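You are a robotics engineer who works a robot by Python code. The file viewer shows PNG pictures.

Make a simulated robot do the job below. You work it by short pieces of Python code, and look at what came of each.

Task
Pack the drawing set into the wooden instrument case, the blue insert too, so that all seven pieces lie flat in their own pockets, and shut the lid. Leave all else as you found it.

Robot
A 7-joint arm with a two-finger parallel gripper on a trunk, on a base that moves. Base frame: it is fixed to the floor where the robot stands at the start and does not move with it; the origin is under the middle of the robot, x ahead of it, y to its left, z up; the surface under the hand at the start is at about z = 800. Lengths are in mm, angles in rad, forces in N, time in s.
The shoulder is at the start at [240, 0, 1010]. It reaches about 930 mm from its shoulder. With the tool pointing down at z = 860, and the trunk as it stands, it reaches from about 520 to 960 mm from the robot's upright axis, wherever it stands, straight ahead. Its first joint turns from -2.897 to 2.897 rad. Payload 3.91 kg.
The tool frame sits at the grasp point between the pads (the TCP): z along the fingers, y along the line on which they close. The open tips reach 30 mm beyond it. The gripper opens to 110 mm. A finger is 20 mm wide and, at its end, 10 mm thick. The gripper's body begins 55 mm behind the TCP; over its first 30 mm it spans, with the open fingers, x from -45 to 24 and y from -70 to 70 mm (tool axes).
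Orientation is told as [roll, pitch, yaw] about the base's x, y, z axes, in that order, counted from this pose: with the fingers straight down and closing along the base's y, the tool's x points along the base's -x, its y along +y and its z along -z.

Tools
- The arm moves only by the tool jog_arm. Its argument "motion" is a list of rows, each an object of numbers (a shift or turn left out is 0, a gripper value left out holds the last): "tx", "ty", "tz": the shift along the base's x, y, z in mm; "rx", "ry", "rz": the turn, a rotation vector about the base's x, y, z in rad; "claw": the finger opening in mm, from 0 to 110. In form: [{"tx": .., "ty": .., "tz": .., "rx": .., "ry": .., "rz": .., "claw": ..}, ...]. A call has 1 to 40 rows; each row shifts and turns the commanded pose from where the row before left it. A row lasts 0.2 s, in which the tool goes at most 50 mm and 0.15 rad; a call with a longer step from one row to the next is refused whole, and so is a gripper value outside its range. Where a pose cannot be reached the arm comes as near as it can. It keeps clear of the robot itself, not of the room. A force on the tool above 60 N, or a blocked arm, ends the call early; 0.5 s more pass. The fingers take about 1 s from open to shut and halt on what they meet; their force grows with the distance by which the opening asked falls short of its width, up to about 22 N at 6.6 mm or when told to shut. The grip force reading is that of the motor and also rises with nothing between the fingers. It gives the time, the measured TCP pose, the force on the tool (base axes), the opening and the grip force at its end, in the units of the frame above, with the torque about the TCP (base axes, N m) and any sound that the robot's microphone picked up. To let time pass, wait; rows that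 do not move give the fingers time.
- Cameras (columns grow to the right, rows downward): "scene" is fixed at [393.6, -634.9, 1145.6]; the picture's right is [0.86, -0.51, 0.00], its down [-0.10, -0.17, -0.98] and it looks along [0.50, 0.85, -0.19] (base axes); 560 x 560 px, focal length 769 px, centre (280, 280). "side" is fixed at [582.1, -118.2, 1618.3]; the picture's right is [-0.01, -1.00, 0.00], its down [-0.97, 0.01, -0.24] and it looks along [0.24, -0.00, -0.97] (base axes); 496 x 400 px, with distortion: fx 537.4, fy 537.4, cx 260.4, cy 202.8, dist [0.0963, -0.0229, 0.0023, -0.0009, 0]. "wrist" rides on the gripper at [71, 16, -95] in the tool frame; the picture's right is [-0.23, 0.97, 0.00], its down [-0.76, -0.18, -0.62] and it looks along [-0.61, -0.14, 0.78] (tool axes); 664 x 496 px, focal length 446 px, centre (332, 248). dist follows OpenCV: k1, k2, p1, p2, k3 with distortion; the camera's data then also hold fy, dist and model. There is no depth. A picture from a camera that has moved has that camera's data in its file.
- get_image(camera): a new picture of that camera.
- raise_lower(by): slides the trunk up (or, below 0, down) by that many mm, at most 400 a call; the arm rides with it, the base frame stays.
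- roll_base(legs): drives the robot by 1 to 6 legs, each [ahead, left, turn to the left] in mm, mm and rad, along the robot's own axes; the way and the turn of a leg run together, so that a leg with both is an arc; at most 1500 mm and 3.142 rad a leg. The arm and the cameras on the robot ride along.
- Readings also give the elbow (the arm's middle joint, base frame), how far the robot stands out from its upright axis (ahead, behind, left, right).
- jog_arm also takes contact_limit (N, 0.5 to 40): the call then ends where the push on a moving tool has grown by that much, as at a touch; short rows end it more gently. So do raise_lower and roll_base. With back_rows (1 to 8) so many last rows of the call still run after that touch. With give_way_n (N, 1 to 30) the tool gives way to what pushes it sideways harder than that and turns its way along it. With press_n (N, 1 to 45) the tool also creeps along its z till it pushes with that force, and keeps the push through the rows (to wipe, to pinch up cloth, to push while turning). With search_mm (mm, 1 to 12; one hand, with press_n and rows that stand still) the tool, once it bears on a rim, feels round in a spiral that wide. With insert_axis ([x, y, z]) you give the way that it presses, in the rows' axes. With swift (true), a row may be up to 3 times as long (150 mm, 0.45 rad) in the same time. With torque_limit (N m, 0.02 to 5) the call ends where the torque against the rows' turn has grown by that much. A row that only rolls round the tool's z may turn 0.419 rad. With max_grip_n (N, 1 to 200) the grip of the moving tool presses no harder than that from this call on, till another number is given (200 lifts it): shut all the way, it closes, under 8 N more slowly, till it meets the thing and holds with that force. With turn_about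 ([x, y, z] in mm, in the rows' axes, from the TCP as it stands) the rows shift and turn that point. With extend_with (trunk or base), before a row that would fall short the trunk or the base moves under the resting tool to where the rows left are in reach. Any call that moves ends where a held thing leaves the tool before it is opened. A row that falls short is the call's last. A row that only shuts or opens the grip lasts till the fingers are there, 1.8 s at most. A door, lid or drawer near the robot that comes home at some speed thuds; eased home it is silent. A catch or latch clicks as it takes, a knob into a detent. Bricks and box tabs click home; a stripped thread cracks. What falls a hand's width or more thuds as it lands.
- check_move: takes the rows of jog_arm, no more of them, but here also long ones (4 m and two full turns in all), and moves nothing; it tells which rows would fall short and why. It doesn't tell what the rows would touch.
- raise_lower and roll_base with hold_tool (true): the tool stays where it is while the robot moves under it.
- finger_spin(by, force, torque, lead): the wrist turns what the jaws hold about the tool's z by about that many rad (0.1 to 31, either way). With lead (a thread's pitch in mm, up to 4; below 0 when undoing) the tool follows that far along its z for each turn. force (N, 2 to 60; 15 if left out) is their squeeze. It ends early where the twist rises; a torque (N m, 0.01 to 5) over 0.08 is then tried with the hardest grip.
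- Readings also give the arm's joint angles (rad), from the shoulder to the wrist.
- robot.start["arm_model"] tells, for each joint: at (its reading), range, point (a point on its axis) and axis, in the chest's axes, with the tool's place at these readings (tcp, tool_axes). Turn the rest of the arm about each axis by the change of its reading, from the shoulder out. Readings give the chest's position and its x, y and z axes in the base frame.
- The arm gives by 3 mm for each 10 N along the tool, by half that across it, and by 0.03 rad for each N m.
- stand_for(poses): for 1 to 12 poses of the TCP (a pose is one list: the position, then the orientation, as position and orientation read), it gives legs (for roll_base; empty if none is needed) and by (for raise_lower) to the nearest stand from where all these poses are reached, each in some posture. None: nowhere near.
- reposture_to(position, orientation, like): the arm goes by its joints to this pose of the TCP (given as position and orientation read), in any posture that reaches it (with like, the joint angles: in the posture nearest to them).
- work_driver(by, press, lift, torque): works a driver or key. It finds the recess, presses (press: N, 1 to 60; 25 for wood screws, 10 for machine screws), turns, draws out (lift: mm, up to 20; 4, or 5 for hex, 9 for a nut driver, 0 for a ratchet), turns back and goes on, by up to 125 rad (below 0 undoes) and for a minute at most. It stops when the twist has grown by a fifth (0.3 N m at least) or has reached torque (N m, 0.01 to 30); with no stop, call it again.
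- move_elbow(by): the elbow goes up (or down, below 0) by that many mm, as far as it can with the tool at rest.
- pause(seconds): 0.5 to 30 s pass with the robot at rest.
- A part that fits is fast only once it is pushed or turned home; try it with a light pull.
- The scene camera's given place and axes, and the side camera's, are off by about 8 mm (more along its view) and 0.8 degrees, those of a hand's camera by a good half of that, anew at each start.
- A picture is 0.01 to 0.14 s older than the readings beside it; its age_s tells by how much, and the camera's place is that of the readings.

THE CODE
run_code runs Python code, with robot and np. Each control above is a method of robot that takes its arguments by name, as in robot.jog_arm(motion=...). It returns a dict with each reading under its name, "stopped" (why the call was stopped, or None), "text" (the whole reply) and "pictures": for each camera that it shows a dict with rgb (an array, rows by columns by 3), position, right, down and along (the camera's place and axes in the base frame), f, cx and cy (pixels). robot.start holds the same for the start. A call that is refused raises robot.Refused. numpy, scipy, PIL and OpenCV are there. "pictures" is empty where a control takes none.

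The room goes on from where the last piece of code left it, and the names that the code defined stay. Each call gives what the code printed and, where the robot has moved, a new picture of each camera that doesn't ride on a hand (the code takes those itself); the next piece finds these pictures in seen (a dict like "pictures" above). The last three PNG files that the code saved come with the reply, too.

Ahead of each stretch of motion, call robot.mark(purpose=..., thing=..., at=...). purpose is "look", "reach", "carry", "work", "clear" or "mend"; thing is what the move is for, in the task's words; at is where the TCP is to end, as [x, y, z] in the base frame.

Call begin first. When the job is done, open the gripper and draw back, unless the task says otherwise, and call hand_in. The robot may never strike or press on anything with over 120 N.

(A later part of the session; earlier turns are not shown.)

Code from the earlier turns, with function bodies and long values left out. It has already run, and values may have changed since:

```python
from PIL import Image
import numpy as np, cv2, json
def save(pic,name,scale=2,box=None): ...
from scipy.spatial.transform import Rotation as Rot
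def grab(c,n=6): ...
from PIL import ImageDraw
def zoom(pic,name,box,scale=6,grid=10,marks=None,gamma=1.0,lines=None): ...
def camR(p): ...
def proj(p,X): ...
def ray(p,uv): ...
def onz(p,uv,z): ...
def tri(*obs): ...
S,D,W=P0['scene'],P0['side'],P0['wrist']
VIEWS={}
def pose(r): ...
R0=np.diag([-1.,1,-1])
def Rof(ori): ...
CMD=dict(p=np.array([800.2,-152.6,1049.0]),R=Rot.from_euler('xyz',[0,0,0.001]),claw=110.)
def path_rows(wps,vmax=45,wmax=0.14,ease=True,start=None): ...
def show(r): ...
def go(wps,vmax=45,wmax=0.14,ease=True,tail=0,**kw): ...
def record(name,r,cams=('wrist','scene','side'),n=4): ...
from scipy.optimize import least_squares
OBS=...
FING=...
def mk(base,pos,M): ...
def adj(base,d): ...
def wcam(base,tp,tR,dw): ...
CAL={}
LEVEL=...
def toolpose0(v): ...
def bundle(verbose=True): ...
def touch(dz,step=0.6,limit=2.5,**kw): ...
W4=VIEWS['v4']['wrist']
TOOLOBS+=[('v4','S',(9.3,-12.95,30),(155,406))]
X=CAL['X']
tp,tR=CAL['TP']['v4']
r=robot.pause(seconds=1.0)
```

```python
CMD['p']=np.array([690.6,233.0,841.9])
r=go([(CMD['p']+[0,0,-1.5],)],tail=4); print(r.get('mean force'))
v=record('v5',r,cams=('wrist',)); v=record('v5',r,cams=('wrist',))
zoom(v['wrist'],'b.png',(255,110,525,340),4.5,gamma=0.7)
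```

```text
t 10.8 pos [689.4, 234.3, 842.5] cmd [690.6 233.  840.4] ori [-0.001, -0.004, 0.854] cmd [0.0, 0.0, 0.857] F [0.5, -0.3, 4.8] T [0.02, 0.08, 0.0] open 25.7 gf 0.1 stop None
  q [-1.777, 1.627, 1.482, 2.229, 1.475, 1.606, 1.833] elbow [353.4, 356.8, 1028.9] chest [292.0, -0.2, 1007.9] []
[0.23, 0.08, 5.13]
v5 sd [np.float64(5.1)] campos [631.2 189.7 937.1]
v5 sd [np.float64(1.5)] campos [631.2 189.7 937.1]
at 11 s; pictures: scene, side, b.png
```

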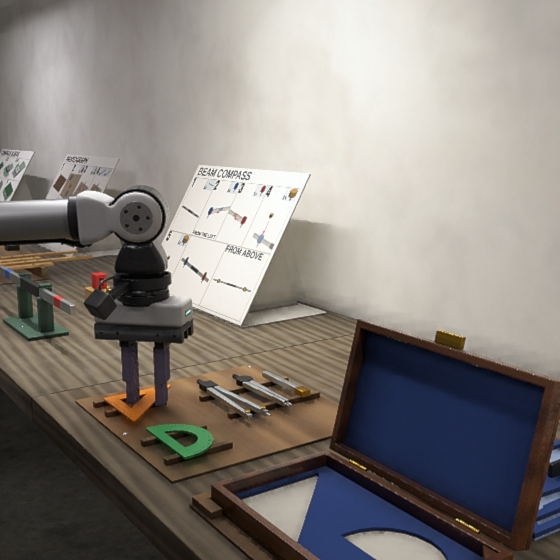

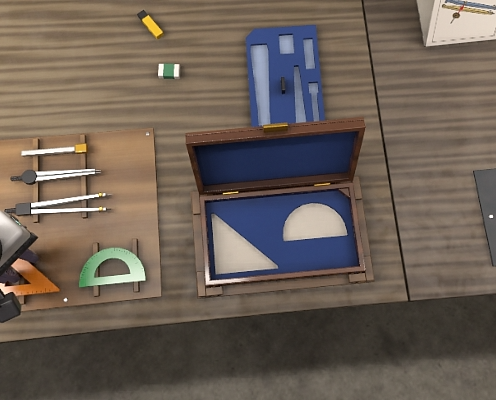

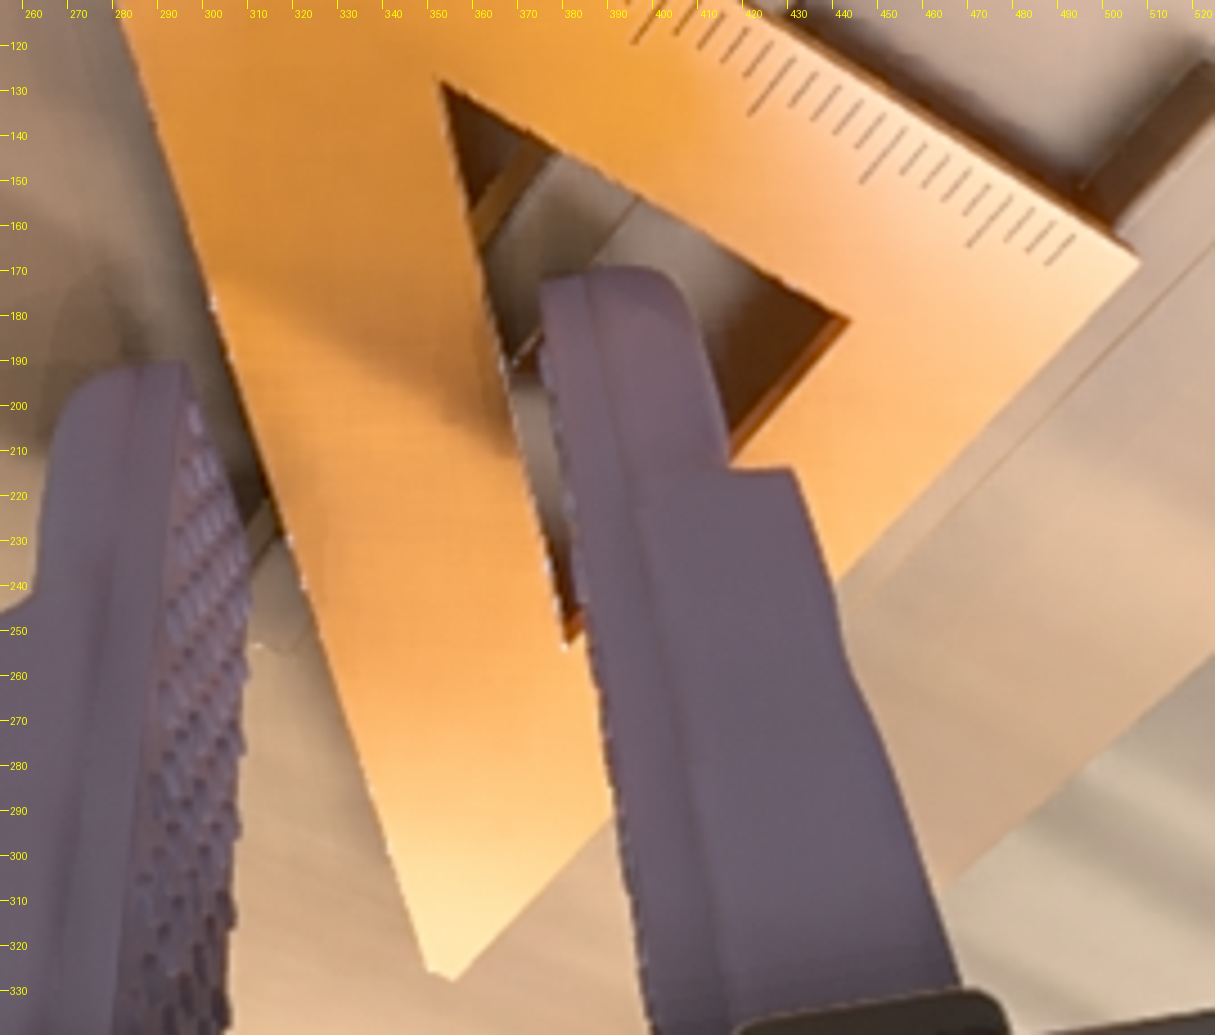

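```python
z0=CMD['p'][2]
r=robot.jog_arm(motion=[dict(tz=1.7),dict(tz=0.),dict(claw=0.),dict(tz=0.),dict(tz=0.),dict(tz=0.)])
CMD['p']=CMD['p']+[0,0,1.7];CMD['claw']=0.;show(r);print(r.get('mean force'))
v=record('v6',r); v=record('v6',r)
zoom(v['wrist'],'b.png',(235,0,525,340),3.5,gamma=0.8)
```

```text
t 12.5 pos [689.4, 234.3, 842.6] cmd [690.6 233.  842.1] ori [-0.001, -0.002, 0.854] cmd [0.0, 0.0, 0.857] F [0.4, -0.6, 0.6] T [0.05, 0.02, 0.01] open 19.1 gf 22.0 stop None
  q [-1.777, 1.627, 1.482, 2.229, 1.475, 1.607, 1.833] elbow [353.4, 356.8, 1028.9] chest [292.2, -0.1, 1007.8] []
[0.36, 0.11, 0.01]
v6 sd [np.float64(3.8), np.float64(0.6), np.float64(0.6)] campos [631.3 189.8 937.2]
v6 sd [np.float64(6.5), np.float64(0.6), np.float64(0.6)] campos [631.3 189.8 937.2]
at 13 s; pictures: scene, side, b.png
```

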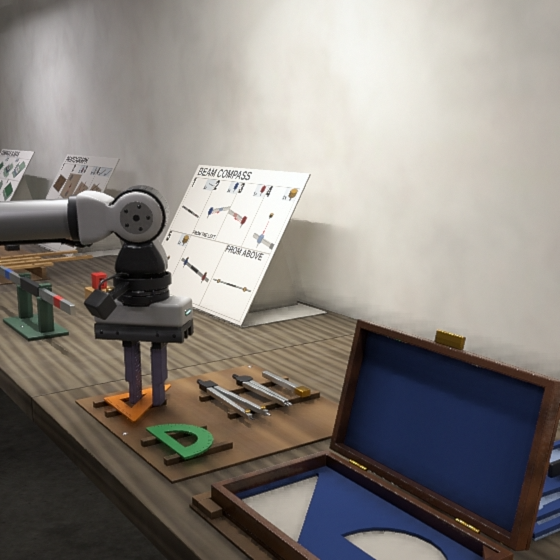

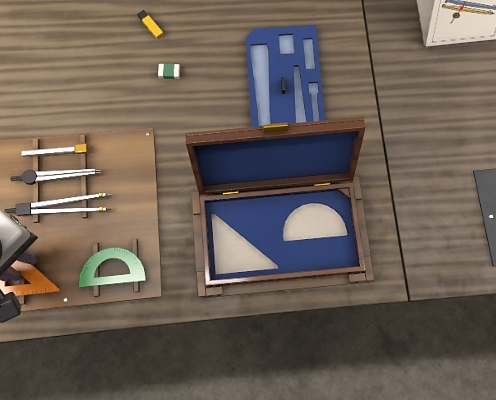

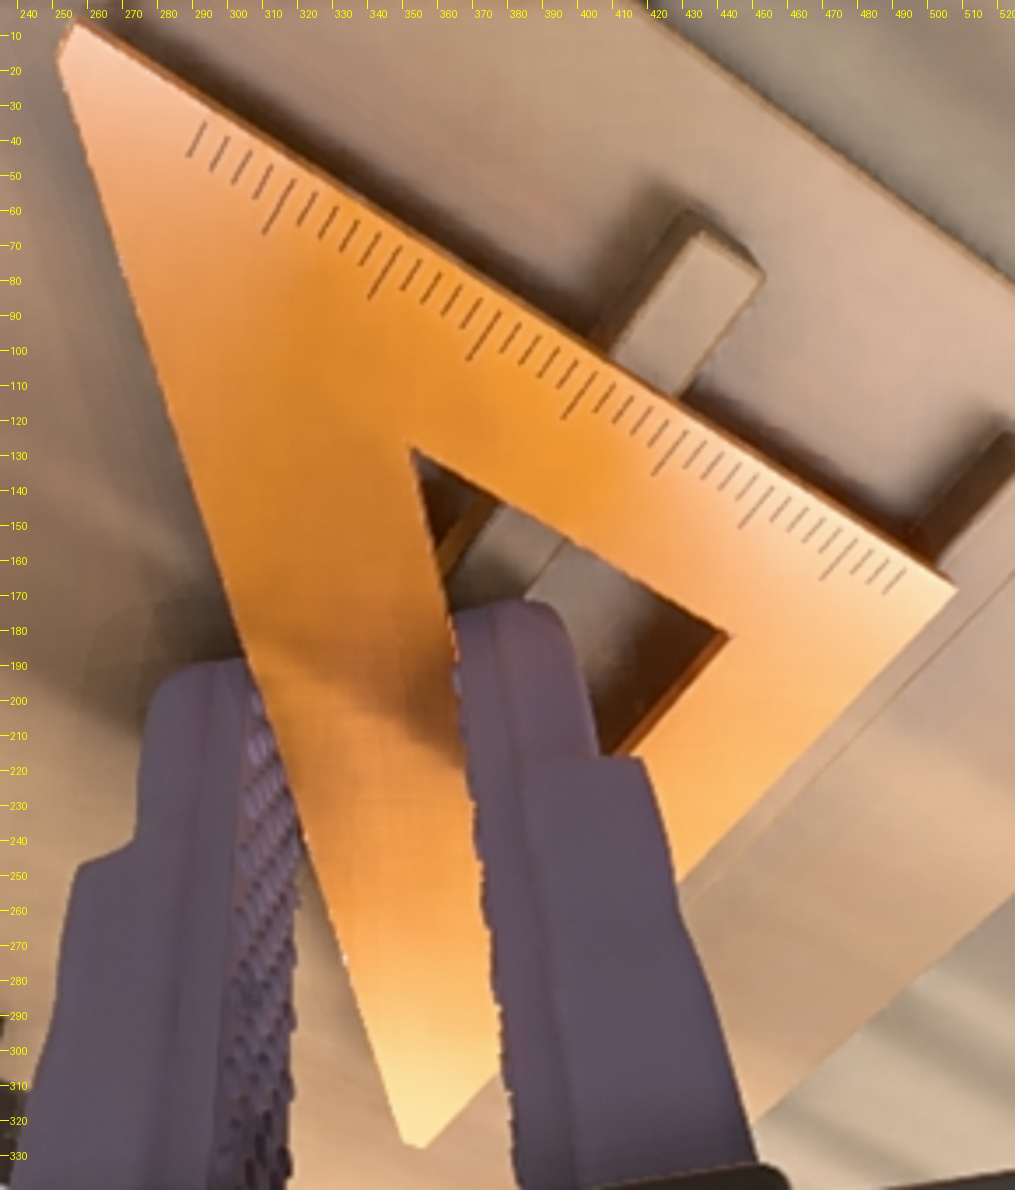

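```python
CONTACT=[('v4','railA',30.2)]
NG=21
def bundle(verbose=True):
    vs=sorted({k for o in OBS.values() for k in o if k not in 'SD'}); names=list(OBS)
    base={k:toolpose0(VIEWS[k]) for k in vs}
    def unpack(x):
        C=dict(S=adj(S,x[0:6]),D=adj(D,x[6:12])); dw=x[12:18]; TP={}
        for i,k in enumerate(vs):
            d=x[NG+6*i:NG+6+6*i]; TP[k]=(base[k][0]+d[:3],Rot.from_rotvec(d[3:]).as_matrix()@base[k][1])
            C[k]=wcam(VIEWS[k]['wrist'],*TP[k],dw)
        return C,dw,TP,x[NG+6*len(vs):].reshape(-1,3)
    byc={c:([i for i,n in enumerate(names) if c in OBS[n]],np.array([OBS[n][c] for n in names if c in OBS[n]],float)) for c in ['S','D']+vs}
    lv=[[names.index(n) for n in L if n in names] for L in LEVEL]
    def fres(x):
        cw=wcam(W,np.zeros(3),np.eye(3),x[12:18])
        return (proj(cw,[(f[0][0]*(1+x[19]/10),f[0][1]+np.sign(f[0][1])*x[20],30+x[18]) for f in FING])-np.array([f[1] for f in FING])).ravel()
    def tres(x,C,TP): return np.concatenate([proj(C[c],TP[k][0]+TP[k][1]@(np.array(pt)+[0,np.sign(pt[1])*x[20],x[18]]))-uv for k,c,pt,uv in TOOLOBS])
    def res(x):
        C,dw,TP,X=unpack(x); o=[]
        for c,(ii,uv) in byc.items(): o.append(((proj(C[c],X[ii])-uv)/0.4).ravel())
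        o+=[fres(x)/0.8,tres(x,C,TP)/0.6]
        for L in lv: o.append((X[L,2]-X[L,2].mean())/0.15)
        for k,n,h in CONTACT: o.append([(TP[k][0][2]-X[names.index(n),2]-h)/0.25])
        o+= [x[0:3]/12,x[3:6]/0.015,x[6:9]/12,x[9:12]/0.015,dw[:3]/8,dw[3:]/0.01,x[18:21]/0.7]
        d=x[NG:NG+6*len(vs)].reshape(-1,6); o+=[(d[:,:3]/0.5).ravel(),(d[:,3:]/0.001).ravel()]
        return np.concatenate(o)
    x=np.zeros(NG+6*len(vs)+3*len(names))
    x[:20]=CAL['x'][:20]
    C=unpack(x)[0]
    x[NG+6*len(vs):]=np.concatenate([tri(*[(C[c],uv) for c,uv in OBS[n].items()])[0] for n in names])
    s=least_squares(res,x,loss='soft_l1',x_scale='jac'); x=s.x
    C,dw,TP,X=unpack(x); cov=np.linalg.inv(s.jac.T@s.jac); sd=np.sqrt(np.diag(cov))
    CAL.update(x=x,C=C,dw=dw,TP=TP,X=dict(zip(names,X)))
    print('cost',s.cost,'S',x[:3],np.degrees(x[3:6]),'D',x[6:9],np.degrees(x[9:12]));print('W',dw[:3],np.degrees(dw[3:]),'sd',sd[12:15],np.degrees(sd[15:18]),'fing',x[18:21])
    for i,k in enumerate(vs): print(k,TP[k][0],x[NG+6*i:NG+3+6*i],x[NG+3+6*i:NG+6+6*i]*1000)
    print('fingres',fres(x));print('toolres',tres(x,C,TP))
    for j,n in enumerate(names):
        rr={c:np.round(proj(C[c],X[j])-uv,1).tolist() for c,uv in OBS[n].items()}
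        if verbose or np.abs(list(rr.values())).max()>0.9: print(n,X[j],sd[NG+6*len(vs)+3*j:][:3],rr)
bundle(False)
C=CAL['C'];X=CAL['X'];tp,tR=CAL['TP']['v4']
for n in ['thy','th0','thx','tra','tx1','tx2','railA','railB','matFL','pinF','ppL','cInFL','insC']: print(n,X[n],(X[n]-tp)@tR)
from scipy.ndimage import map_coordinates
def ortho(cam,z,box,res=0.125,frame=None,gamma=1.0):
    """top view; picture up = +x, picture left = +y. box=(x0,x1,y0,y1); frame=(origin,R) optional"""
    xs=np.arange(box[1],box[0],-res)-res/2; ys=np.arange(box[3],box[2],-res)-res/2
    G=np.stack(np.broadcast_arrays(xs[:,None],ys[None,:],np.array(z,float)),-1)
    if frame is not None: G=frame[0]+G@frame[1].T
    uv=proj(cam,G)-0.5; a=np.asarray(cam['rgb'],np.float32)
    o=cv2.remap(a,uv[...,0].astype(np.float32),uv[...,1].astype(np.float32),cv2.INTER_CUBIC)
    return (255*(np.clip(o,0,255)/255)**gamma).astype(np.uint8)
def osave(o,name,box,res=0.125,polys=(),grid=10):
    im=Image.fromarray(o);d=ImageDraw.Draw(im)
    f=lambda p:((box[3]-p[1])/res-0.5,(box[1]-p[0])/res-0.5)
    for x in range(int(box[0]//grid+1)*grid,int(box[1]),grid):
        Y=f((x,0))[1]; d.line([(0,Y),(10,Y)],fill=(255,255,0)); d.text((12,Y-5),str(x),fill=(255,255,0))
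    for y in range(int(box[2]//grid+1)*grid,int(box[3]),grid):
        Xx=f((0,y))[0]; d.line([(Xx,0),(Xx,10)],fill=(255,255,0)); d.text((Xx+2,10),str(y),fill=(255,255,0))
    cols=[(255,0,0),(0,255,0),(0,255,255),(255,0,255),(255,255,0)]
    for i,P in enumerate(polys): d.line([f(p) for p in list(P)+[P[0]]],fill=cols[i%5])
    if name: im.save(name)
    return im
def edge_pts(cam,A,B,n=20,rng=2.0,chan=None,sign=0,margin=0.08,up=np.array([0,0,1.]),step=0.05,first=False):
    """subpixel edge points near the 3D segment AB, searched in the plane normal to up; normal = up x (B-A) (left of AB)"""
    A=np.array(A,float);B=np.array(B,float);u=(B-A)/np.linalg.norm(B-A);nn=np.cross(up,u)
    img=np.asarray(cam['rgb'],float); ts=np.linspace(margin,1-margin,n); ss=np.arange(-rng,rng+1e-9,step); out=[]
    from scipy.ndimage import gaussian_filter1d
    for t in ts:
        P=A+(B-A)*t+ss[:,None]*nn
        prof=0
        for o in (-0.6,0,0.6):
            uv=proj(cam,P+o*u)-0.5
            prof=prof+np.stack([map_coordinates(img[...,c],[uv[:,1],uv[:,0]],order=1,mode='nearest') for c in range(3)],-1)/3
        if uv.min()<1 or uv[:,0].max()>img.shape[1]-2 or uv[:,1].max()>img.shape[0]-2: continue
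        pxl=np.linalg.norm(uv[-1]-uv[0])/(len(ss)-1)
        g=gaussian_filter1d(prof,max(0.6/pxl,1),axis=0,order=1,mode='nearest')/pxl
        if chan is None: m=np.linalg.norm(g,axis=1)
        else:
            m=g@np.array(chan,float); m=np.abs(m) if sign==0 else m*sign
        i=np.argmax(m)
        if 0<i<len(ss)-1 and m[i]>2: out.append(P[i])
    return np.array(out)
def fitline(P):
    P=np.asarray(P)[:,:2]; keep=np.ones(len(P),bool)
    for it in range(4):
        c=P[keep].mean(0);u=np.linalg.svd(P[keep]-c)[2][0]
        if u@(P[-1]-P[0])<0:u=-u
        e=(P-c)@np.array([-u[1],u[0]]); keep=np.abs(e)<max(2.5*1.48*np.median(np.abs(e)),0.08)
    return c,u,e[keep].std(),keep.sum()
def isect(l1,l2):
    t=np.linalg.solve(np.array([l1[1],-l2[1]]).T,l2[0]-l1[0]); return l1[0]+t[0]*l1[1]
zl=X['ppL'][2]
box=(650,800,-280,-25)
osave(ortho(C['v0'],zl,box,0.2),'a.png',box,0.2)
# set square in the tool frame (x,y) from v6
CW=lambda k:wcam(VIEWS[k]['wrist'],np.zeros(3),np.eye(3),CAL['dw'])
zt=((X['th0']-tp)@tR)[2]+0.1
box2=(-75,75,-30,70)
osave(ortho(CW('v6'),zt,box2,0.15),'b.png',box2,0.15)
```

```text
cost 43.61086099579686 S [-11.3   -5.6    4.26] [0.05 0.61 0.58] D [ 3.85 -1.41 -0.08] [ 0.38  0.17 -0.56]
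W [13.43 -0.34 -9.97] [-0.49  0.22  0.17] sd [0.52 0.37 0.7 ] [0.1  0.16 0.12] fing [-0.95 -0.59  0.84]
v0 [ 648.07 -154.06 1049.22] [-0.18  0.04  0.03] [-0.05  0.44 -0.32]
v1 [ 799.78 -152.44 1048.51] [-0.09  0.11  0.48] [-0.14 -0.01 -0.05]
v2 [ 735.38   20.4  1000.3 ] [ 0.22  0.1  -0.17] [ 0.34 -0.49  0.62]
v3 [688.37 231.27 885.12] [-0.45 -0.    0.21] [-0.19  0.15 -0.53]
v4 [690.27 233.27 841.62] [ 0.69 -0.26 -0.78] [-0.08 -0.16  0.58]
fingres [ 0.25 -0.74  0.24 -0.08  0.51  1.21  0.36  1.07  0.14 -0.27 -0.38 -0.63 -0.83 -0.14]
toolres [-0.09  0.02  0.51  0.27 -0.57  0.18 -0.03  0.03  0.47  0.06  0.56 -0.4 ]
cOutFL [653.25 -35.85 824.75] [0.54 0.52 0.8 ] {'S': [0.0, 0.0], 'v0': [-0.0, 0.1], 'D': [-0.1, 1.0]}
lidOTL [826.46 -22.35 955.08] [0.68 0.65 1.05] {'S': [0.3, 0.8], 'v1': [0.5, -0.0], 'v2': [-1.0, -0.2], 'D': [-0.8, -0.5]}
thy [664.41 218.73 814.84] [28.    9.91 26.74]
th0 [661.57 255.42 814.81] [ 2.22 36.18 26.81]
thx [698.48 258.08 814.81] [-24.05  10.13  26.84]
tra [645.71 269.28 814.81] [ 2.22 57.25 26.81]
tx1 [737.2  272.81 814.81] [-60.62  -9.35  26.91]
tx2 [736.97 275.77 814.82] [-62.69  -7.24  26.9 ]
railA [636.01 235.   811.34] [34.43 42.01 30.23]
railB [636.49 227.72 811.33] [39.59 36.86 30.23]
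matFL [620.16 310.16 803.26] [-11.75 103.38  38.39]
pinF [639.83 171.79 804.19] [79.54 -2.44 37.31]
ppL [ 718.45 -151.88  812.02] [ 271.65 -274.53   29.15]
cInFL [661.21 -42.39 824.79] [ 226.8  -159.4    16.47]
insC [1083.4  -217.12  806.74] [  80.79 -592.35   34.71]
at 13 s; pictures: a.png, b.png
```

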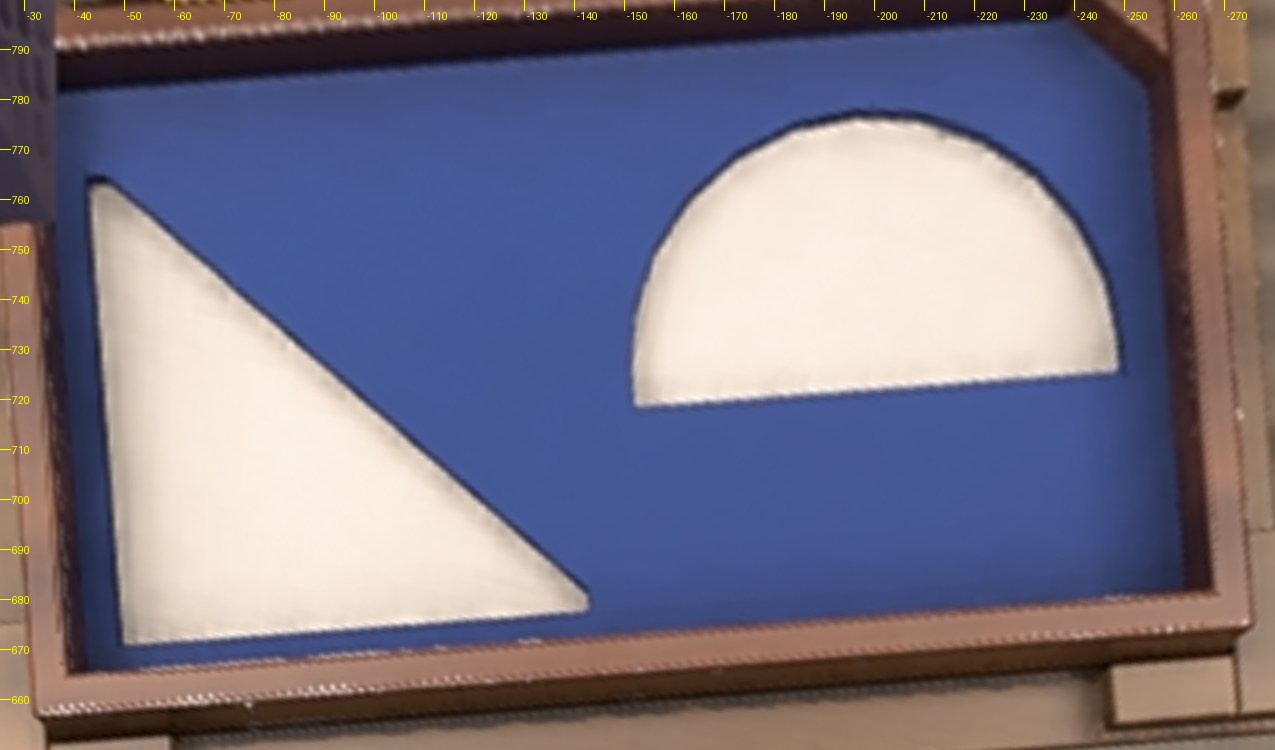

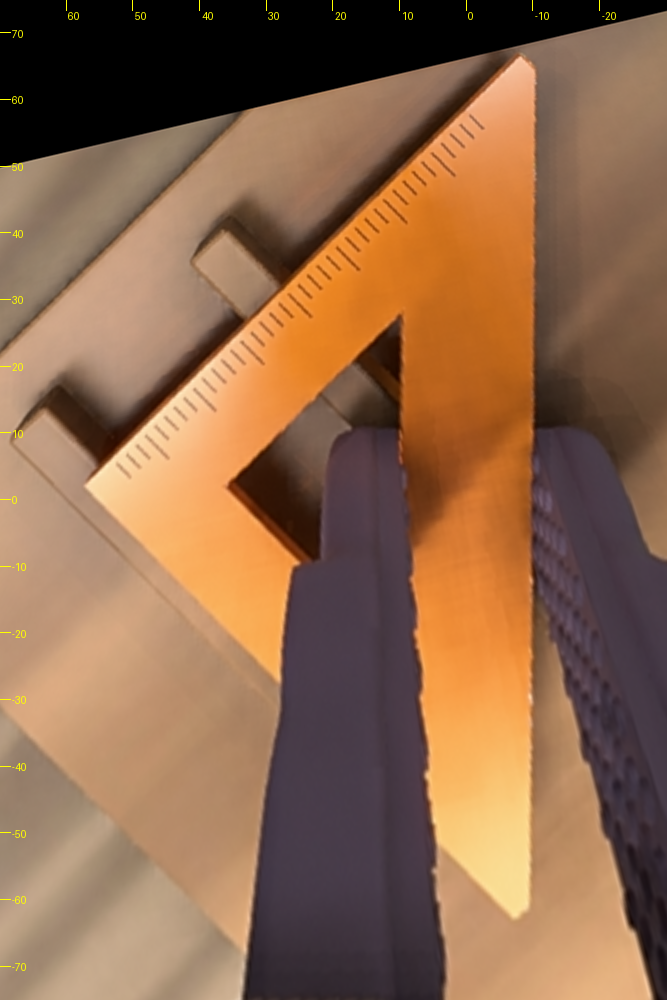

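```python
def pocket_edge(cam,a,b,ztop,depth,**kw):
    """a->b runs counter-clockwise (inside to the left). Finds the rim of the pale floor."""
    a=np.array(a[:2],float);b=np.array(b[:2],float);u=(b-a)/np.linalg.norm(b-a);nn=np.array([-u[1],u[0]])
    z=ztop-depth if (cam['position'][:2]-a)@nn>0 else ztop
    return edge_pts(cam,[*a,z],[*b,z],chan=(1,0.5,0),sign=1,**kw)
def ang(l): return np.degrees(np.arctan2(l[1][1],l[1][0]))
def incircle(L):
    A=[];b=[]
    for l in L:
        nn=np.array([-l[1][1],l[1][0]]);A.append([*nn,-1]);b.append(nn@l[0])
    return np.linalg.solve(A,b)
PT=[((671.2,-49.8),(678,-143)),((681.5,-143),(764.3,-46.5)),((764.5,-42.8),(671.2,-49.8))]
for cn in ['v0','D','S','v2']:
    cam=dict(C[cn]); 
    if cn=='D': cam['rgb']=VIEWS['v3']['side']['rgb']
    try:
        L=[fitline(pocket_edge(cam,a,b,zl,3,n=40,rng=2.5)) for a,b in PT]
        print(cn,[(round(ang(l),2),round(l[2],2),l[3]) for l in L],incircle(L),isect(L[0],L[2]))
    except Exception as e: print(cn,e)
def square_in_tool(k,zt=zt):
    cw=CW(k); up=np.array([0,0,1.])
    E=[((66,-7.5),(2.2,57.2),0.1),((2.2,57.2),(-25,30),0.1),((-55,-9.4),(62,-10),0.05)]
    L=[]
    for (a,b,m) in E:
        L.append(fitline(edge_pts(cw,[*a,zt],[*b,zt],n=40,rng=1.5,chan=(1,0.3,-0.5),sign=1,margin=m)))
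    return L
L=square_in_tool('v6');print([(round(ang(l),2),round(l[2],2),l[3]) for l in L],incircle(L),isect(L[0],L[1]))
```

```text
v0 [(np.float64(-85.79), np.float64(0.04), np.int64(40)), (np.float64(49.3), np.float64(0.06), np.int64(40)), (np.float64(-175.74), np.float64(0.06), np.int64(40))] [701.67 -75.58  28.81] [670.82 -48.98]
D [(np.float64(-85.63), np.float64(0.16), np.int64(40)), (np.float64(49.23), np.float64(0.07), np.int64(38)), (np.float64(-175.92), np.float64(0.15), np.int64(40))] [701.2  -75.57  28.67] [670.41 -49.01]
S [(np.float64(-85.83), np.float64(0.04), np.int64(38)), (np.float64(49.16), np.float64(0.12), np.int64(39)), (np.float64(-176.18), np.float64(0.09), np.int64(34))] [703.17 -74.6   28.01] [673.18 -48.53]
v2 too many indices for array: array is 1-dimensional, but 2 were indexed
[(np.float64(134.58), np.float64(0.03), np.int64(34)), (np.float64(-135.17), np.float64(0.03), np.int64(40)), (np.float64(-0.36), np.float64(0.05), np.int64(35))] [ 1.93 17.97 27.89] [ 2.14 57.5 ]
at 13 s; pictures: none, as the robot has not moved
```

```python
robot.mark(purpose='carry',thing='set square',at=[716.3,-86,842.5])
p=CMD['p']
r=go([((p[0],p[1],858),),((p[0]+2,p[1]-25,880),),((714,-60,882),49.0),((716.5,-86,868),49.0)],tail=2)
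v=record('v7',r); v=record('v7',r); save(v['wrist'],'a.png',2)
L=square_in_tool('v7');print([(round(ang(l),2),round(l[2],2),l[3]) for l in L],incircle(L),isect(L[0],L[1]))
```

```text
t 14.9 pos [715.5, -85.2, 867.9] cmd [716.5 -86.  868. ] ori [0.001, -0.002, 0.855] cmd [0.0, 0.0, 0.855] F [1.1, -0.1, 0.2] T [0.0, -0.01, 0.0] open 19.1 gf 22.3 stop None
  q [-0.948, 1.822, 1.463, 2.354, 1.318, 1.47, 0.881] elbow [624.3, 262.8, 1100.6] chest [292.2, -0.0, 1007.9] []
v7 sd [np.float64(3.2), np.float64(0.6), np.float64(0.6)] campos [ 656.7 -129.7  962.5]
v7 sd [np.float64(3.4), np.float64(0.6), np.float64(0.6)] campos [ 656.7 -129.7  962.5]
[(np.float64(134.6), np.float64(0.03), np.int64(34)), (np.float64(-135.06), np.float64(0.02), np.int64(40)), (np.float64(-0.41), np.float64(0.04), np.int64(33))] [ 1.9  17.94 27.89] [ 2.06 57.49]
at 15 s; pictures: scene, side, a.png
```

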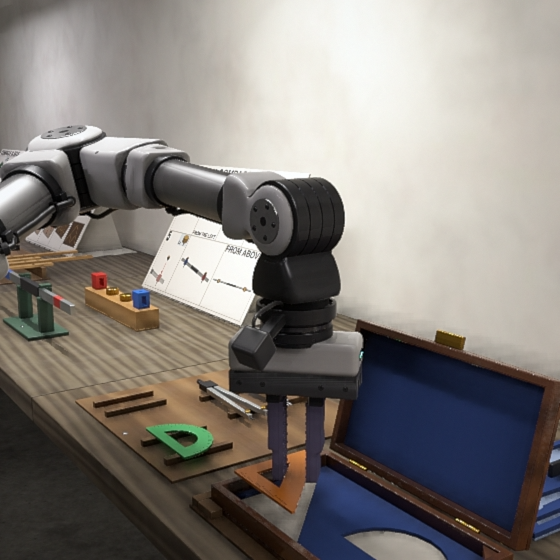

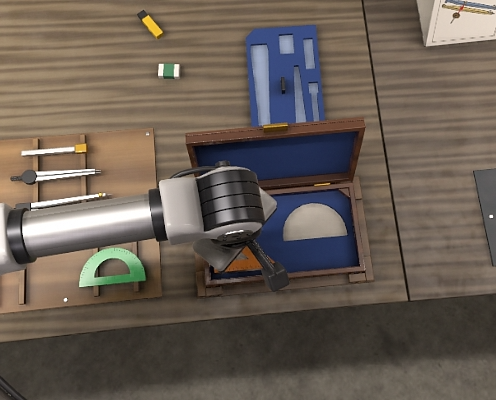

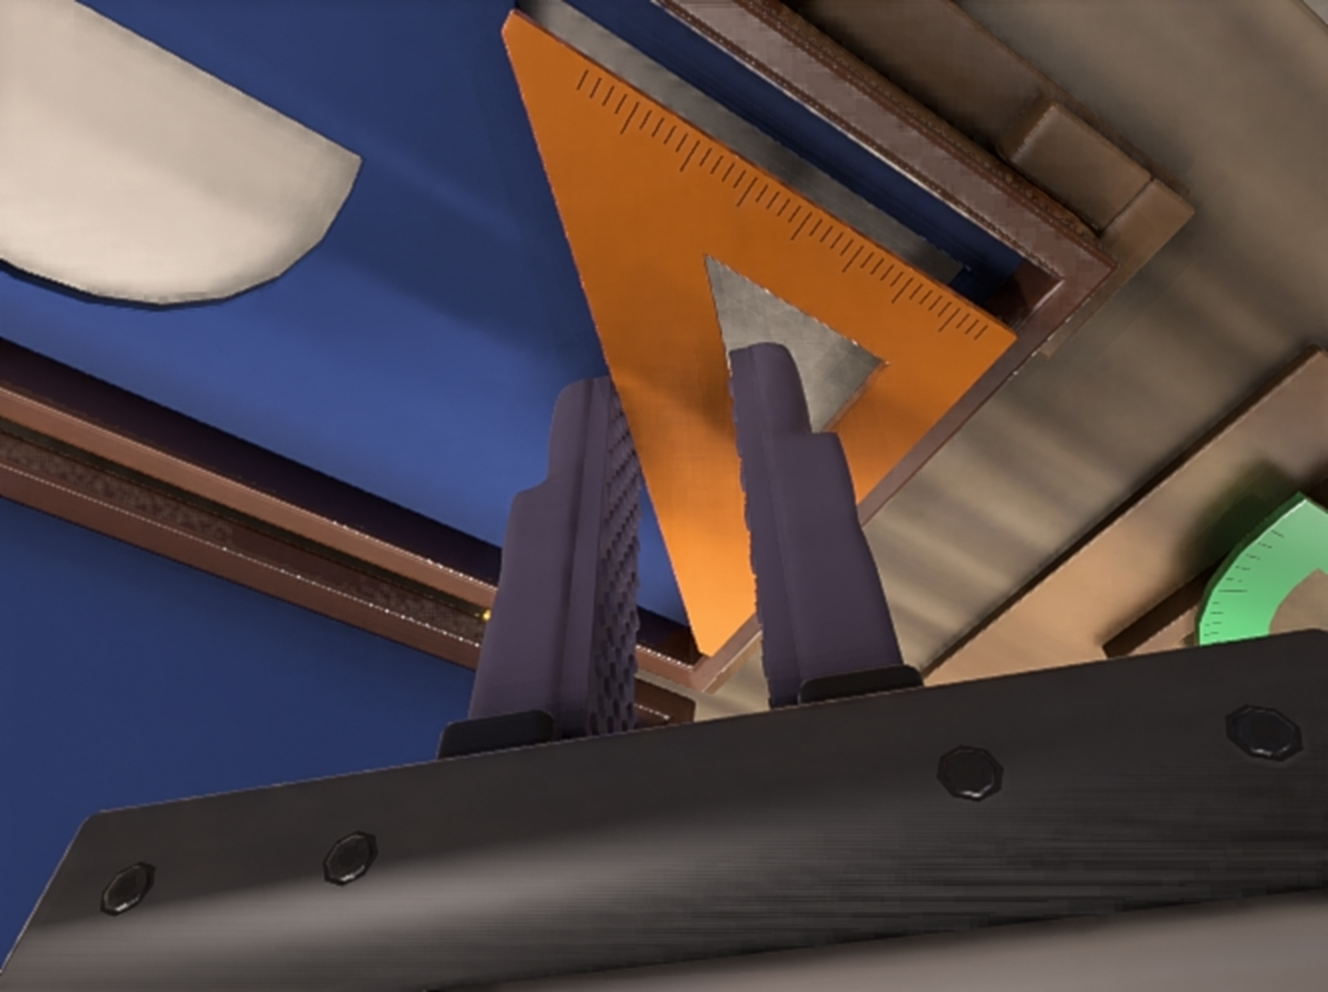

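```python
W7=VIEWS['v7']['wrist']
zoom(W7,'a.png',(440,60,620,200),7,gamma=0.55)
zoom(W7,'b.png',(100,0,300,170),6,gamma=0.6)
zoom(W7,'c.png',(300,290,400,370),8,gamma=0.6)
def camof(k):
    if k in CAL['TP']: tp,tR=CAL['TP'][k]
    else: tp,tR=toolpose0(VIEWS[k])
    return wcam(VIEWS[k]['wrist'],tp,tR,CAL['dw']),tp,tR
c7,tp,tR=camof('v7');print(tp)
for n in ['ppL','pt0','cInFL','cOutFL','cInBL','pR']: print(n,proj(c7,X[n]))
```

```text
[715.82 -85.91 867.83]
ppL [183.43  75.62]
pt0 [485.43 131.89]
cInFL [530.27 137.01]
cOutFL [560.61 129.85]
cInBL [346.9  330.98]
pR [654.02 248.09]
at 15 s; pictures: a.png, b.png, c.png
```

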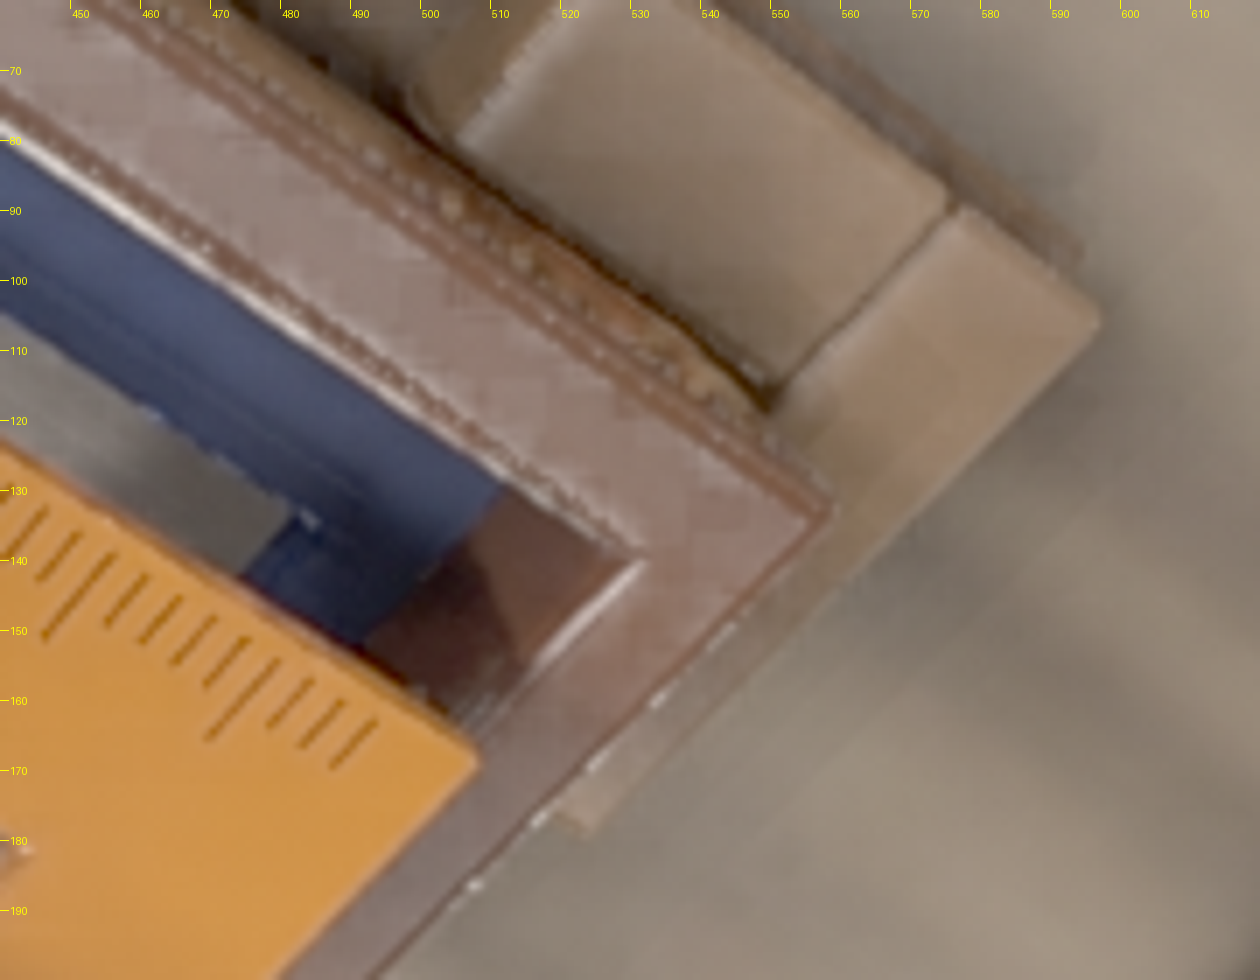

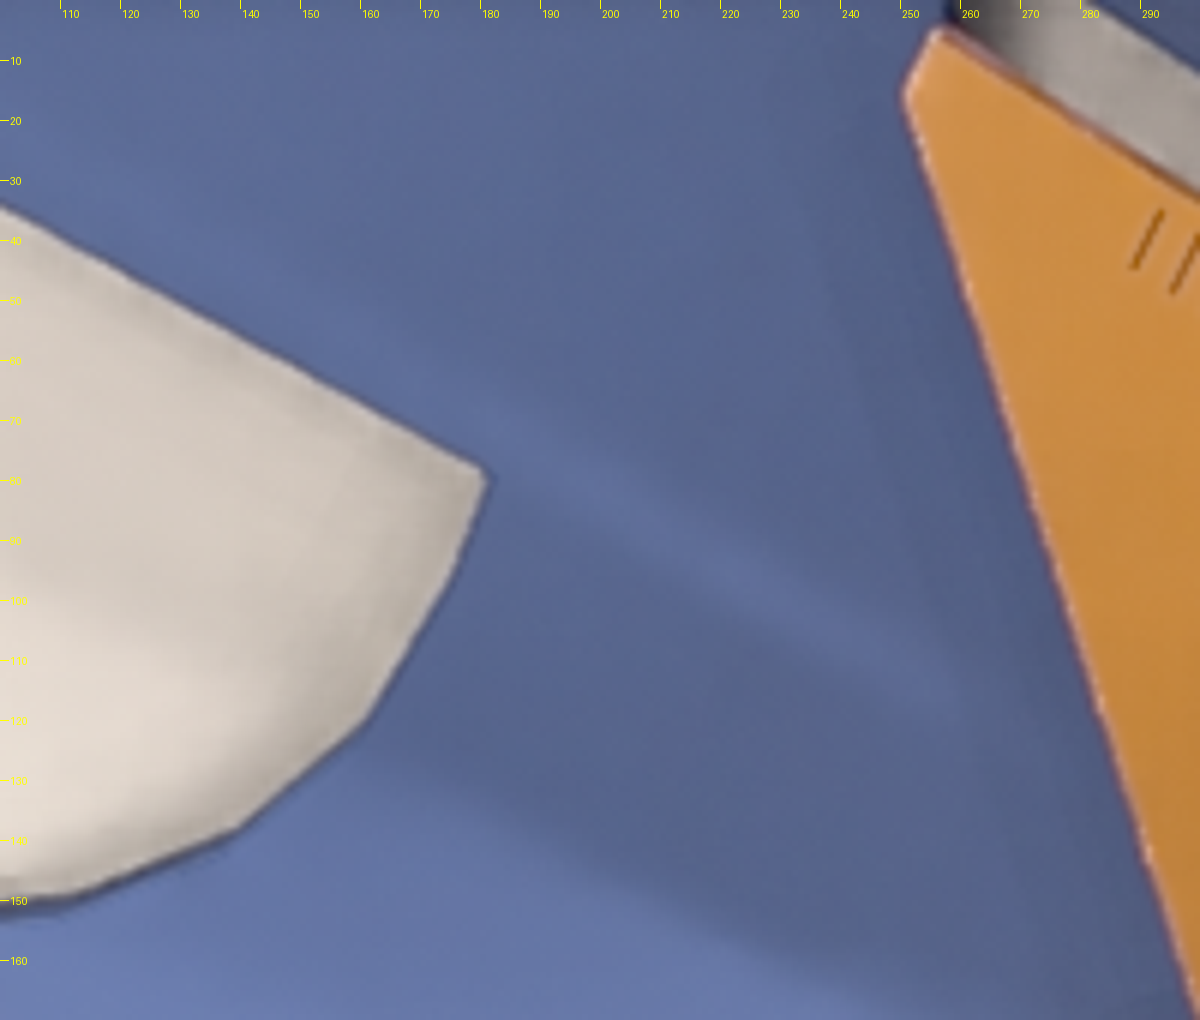

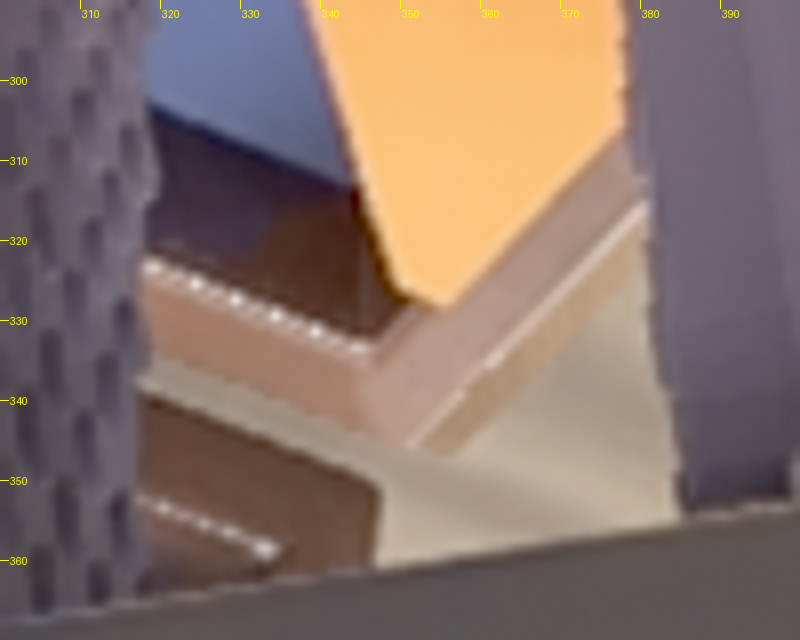

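```python
OBS['pt0']['v0']=tuple(proj(C['v0'],[670.82,-48.98,zl]));OBS['pt0']['D']=tuple(proj(C['D'],[670.41,-49.01,zl]))
for n,uv in dict(ppL=(181.8,78.6),pt0=(486,134.3),cInFL=(530,139.8),cOutFL=(559,132.5),cInBL=(345.3,333),pR=(650,246.5)).items(): OBS[n]['v7']=uv
bundle(False)
C=CAL['C'];X=CAL['X'];zl=X['ppL'][2];print('liner',zl,X['pt0'],X['ppL'],X['cInFL'])
Lp=[fitline(pocket_edge(C['v0'],a,b,zl,3,n=40,rng=2.5)) for a,b in PT];print([(round(ang(l),2)) for l in Lp],incircle(Lp),isect(Lp[0],Lp[2]))
l7=fitline(pocket_edge(C['v7'],(671.2,-55),(676.5,-125),zl,3,n=40,rng=2.5));print('near edge in v7',l7,ang(l7),isect(l7,Lp[2]))
tp,tR=CAL['TP']['v4'];zt=((X['th0']-tp)@tR)[2]+0.1
Ls=square_in_tool('v7',zt);ic=incircle(Ls);print(zt,[(round(ang(l),2)) for l in Ls],ic)
tp,tR=CAL['TP']['v7'];yaw=Rot.from_matrix(tR@R0).as_euler('xyz',degrees=True);print(tp,yaw)
w=tp+tR@[ic[0],ic[1],zt];print('incentre now',w,'error',w[:2]-incircle(Lp)[:2]); print('corner now',tp+tR@[*isect(Ls[0],Ls[1]),zt])
```

```text
cost 50.65331666760602 S [-10.57  -5.38   3.83] [0.03 0.49 0.65] D [ 1.48 -1.54 -0.6 ] [ 0.4  -0.04 -0.49]
W [13.89 -0.55 -9.81] [-0.52  0.06  0.06] sd [0.47 0.35 0.7 ] [0.1  0.14 0.11] fing [-1.02 -0.55  0.84]
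v0 [ 648.12 -154.09 1049.27] [-0.13  0.    0.07] [-0.08  0.54 -0.33]
v1 [ 799.86 -152.31 1048.61] [-0.01  0.24  0.59] [-0.11 -0.03 -0.26]
v2 [ 735.5    20.26 1000.33] [ 0.34 -0.04 -0.13] [ 0.04 -0.5   0.83]
v3 [688.52 231.21 885.25] [-0.3  -0.06  0.34] [-0.27  0.   -0.4 ]
v4 [690.5  233.34 841.67] [ 0.93 -0.19 -0.73] [-0.09 -0.18  0.59]
v7 [715.41 -85.85 867.61] [-0.4   0.06 -0.22] [0.41 0.23 0.1 ]
fingres [ 0.16 -0.91  0.18 -0.15  0.57  1.47  0.27  1.39  0.18 -0.31 -0.37 -0.57 -0.76 -0.07]
toolres [-0.04 -0.01  0.57  0.21 -0.6   0.15 -0.03  0.06  0.33  0.14  0.56 -0.37]
lidOTL [826.37 -22.26 955.62] [0.66 0.63 1.03] {'S': [0.3, 0.8], 'v1': [0.6, -0.0], 'v2': [-1.0, -0.2], 'D': [-0.6, -0.5]}
pR [664.14  51.52 814.87] [0.49 0.76 0.78] {'S': [0.2, 0.8], 'D': [1.5, 0.1], 'v7': [0.2, 0.3]}
liner 812.4834586936387 [670.98 -49.01 812.48] [ 719.09 -151.72  812.48] [661.45 -42.19 825.34]
[np.float64(-85.67), np.float64(49.36), np.float64(-175.61)] [702.06 -75.49  28.82] [671.16 -48.96]
near edge in v7 (array([674.43, -90.67]), array([ 0.08, -1.  ]), np.float64(0.04319590171437868), np.int64(37)) -85.54714419704528 [671.19 -48.96]
26.878540786596236 [np.float64(134.24), np.float64(-135.25), np.float64(-0.48)] [ 2.03 17.99 27.96]
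[715.41 -85.85 867.61] [ 0.05 -0.09 48.95]
incentre now [700.51 -75.52 840.75] error [-1.55 -0.03]
corner now [670.32 -49.7  840.78]
at 15 s; pictures: none, as the robot has not moved
```

```python
p=CMD['p']
r=go([((p[0]+1.5,p[1],845.5),49.05)],vmax=15,tail=2)
v=record('v8',r); v=record('v8',r)
zoom(v['wrist'],'a.png',(150,0,664,380),2.6,gamma=0.6,grid=20)
zoom(v['scene'],'b.png',(200,430,380,560),7,gamma=0.7)
```

```text
t 15.9 pos [717.7, -84.6, 845.8] cmd [718.  -86.  845.5] ori [-0.001, -0.003, 0.853] cmd [0.0, 0.0, 0.856] F [-0.1, 0.7, -0.3] T [0.01, -0.04, 0.01] open 19.1 gf 21.8 stop None
  q [-0.935, 1.799, 1.525, 2.36, 1.379, 1.442, 0.873] elbow [628.0, 260.9, 1091.1] chest [292.2, -0.1, 1007.9] []
v8 sd [np.float64(2.9), np.float64(0.6), np.float64(0.6)] campos [ 658.  -129.   939.7]
v8 sd [np.float64(2.9), np.float64(0.6), np.float64(0.6)] campos [ 658.  -129.   939.7]
at 16 s; pictures: scene, side, a.png, b.png
```

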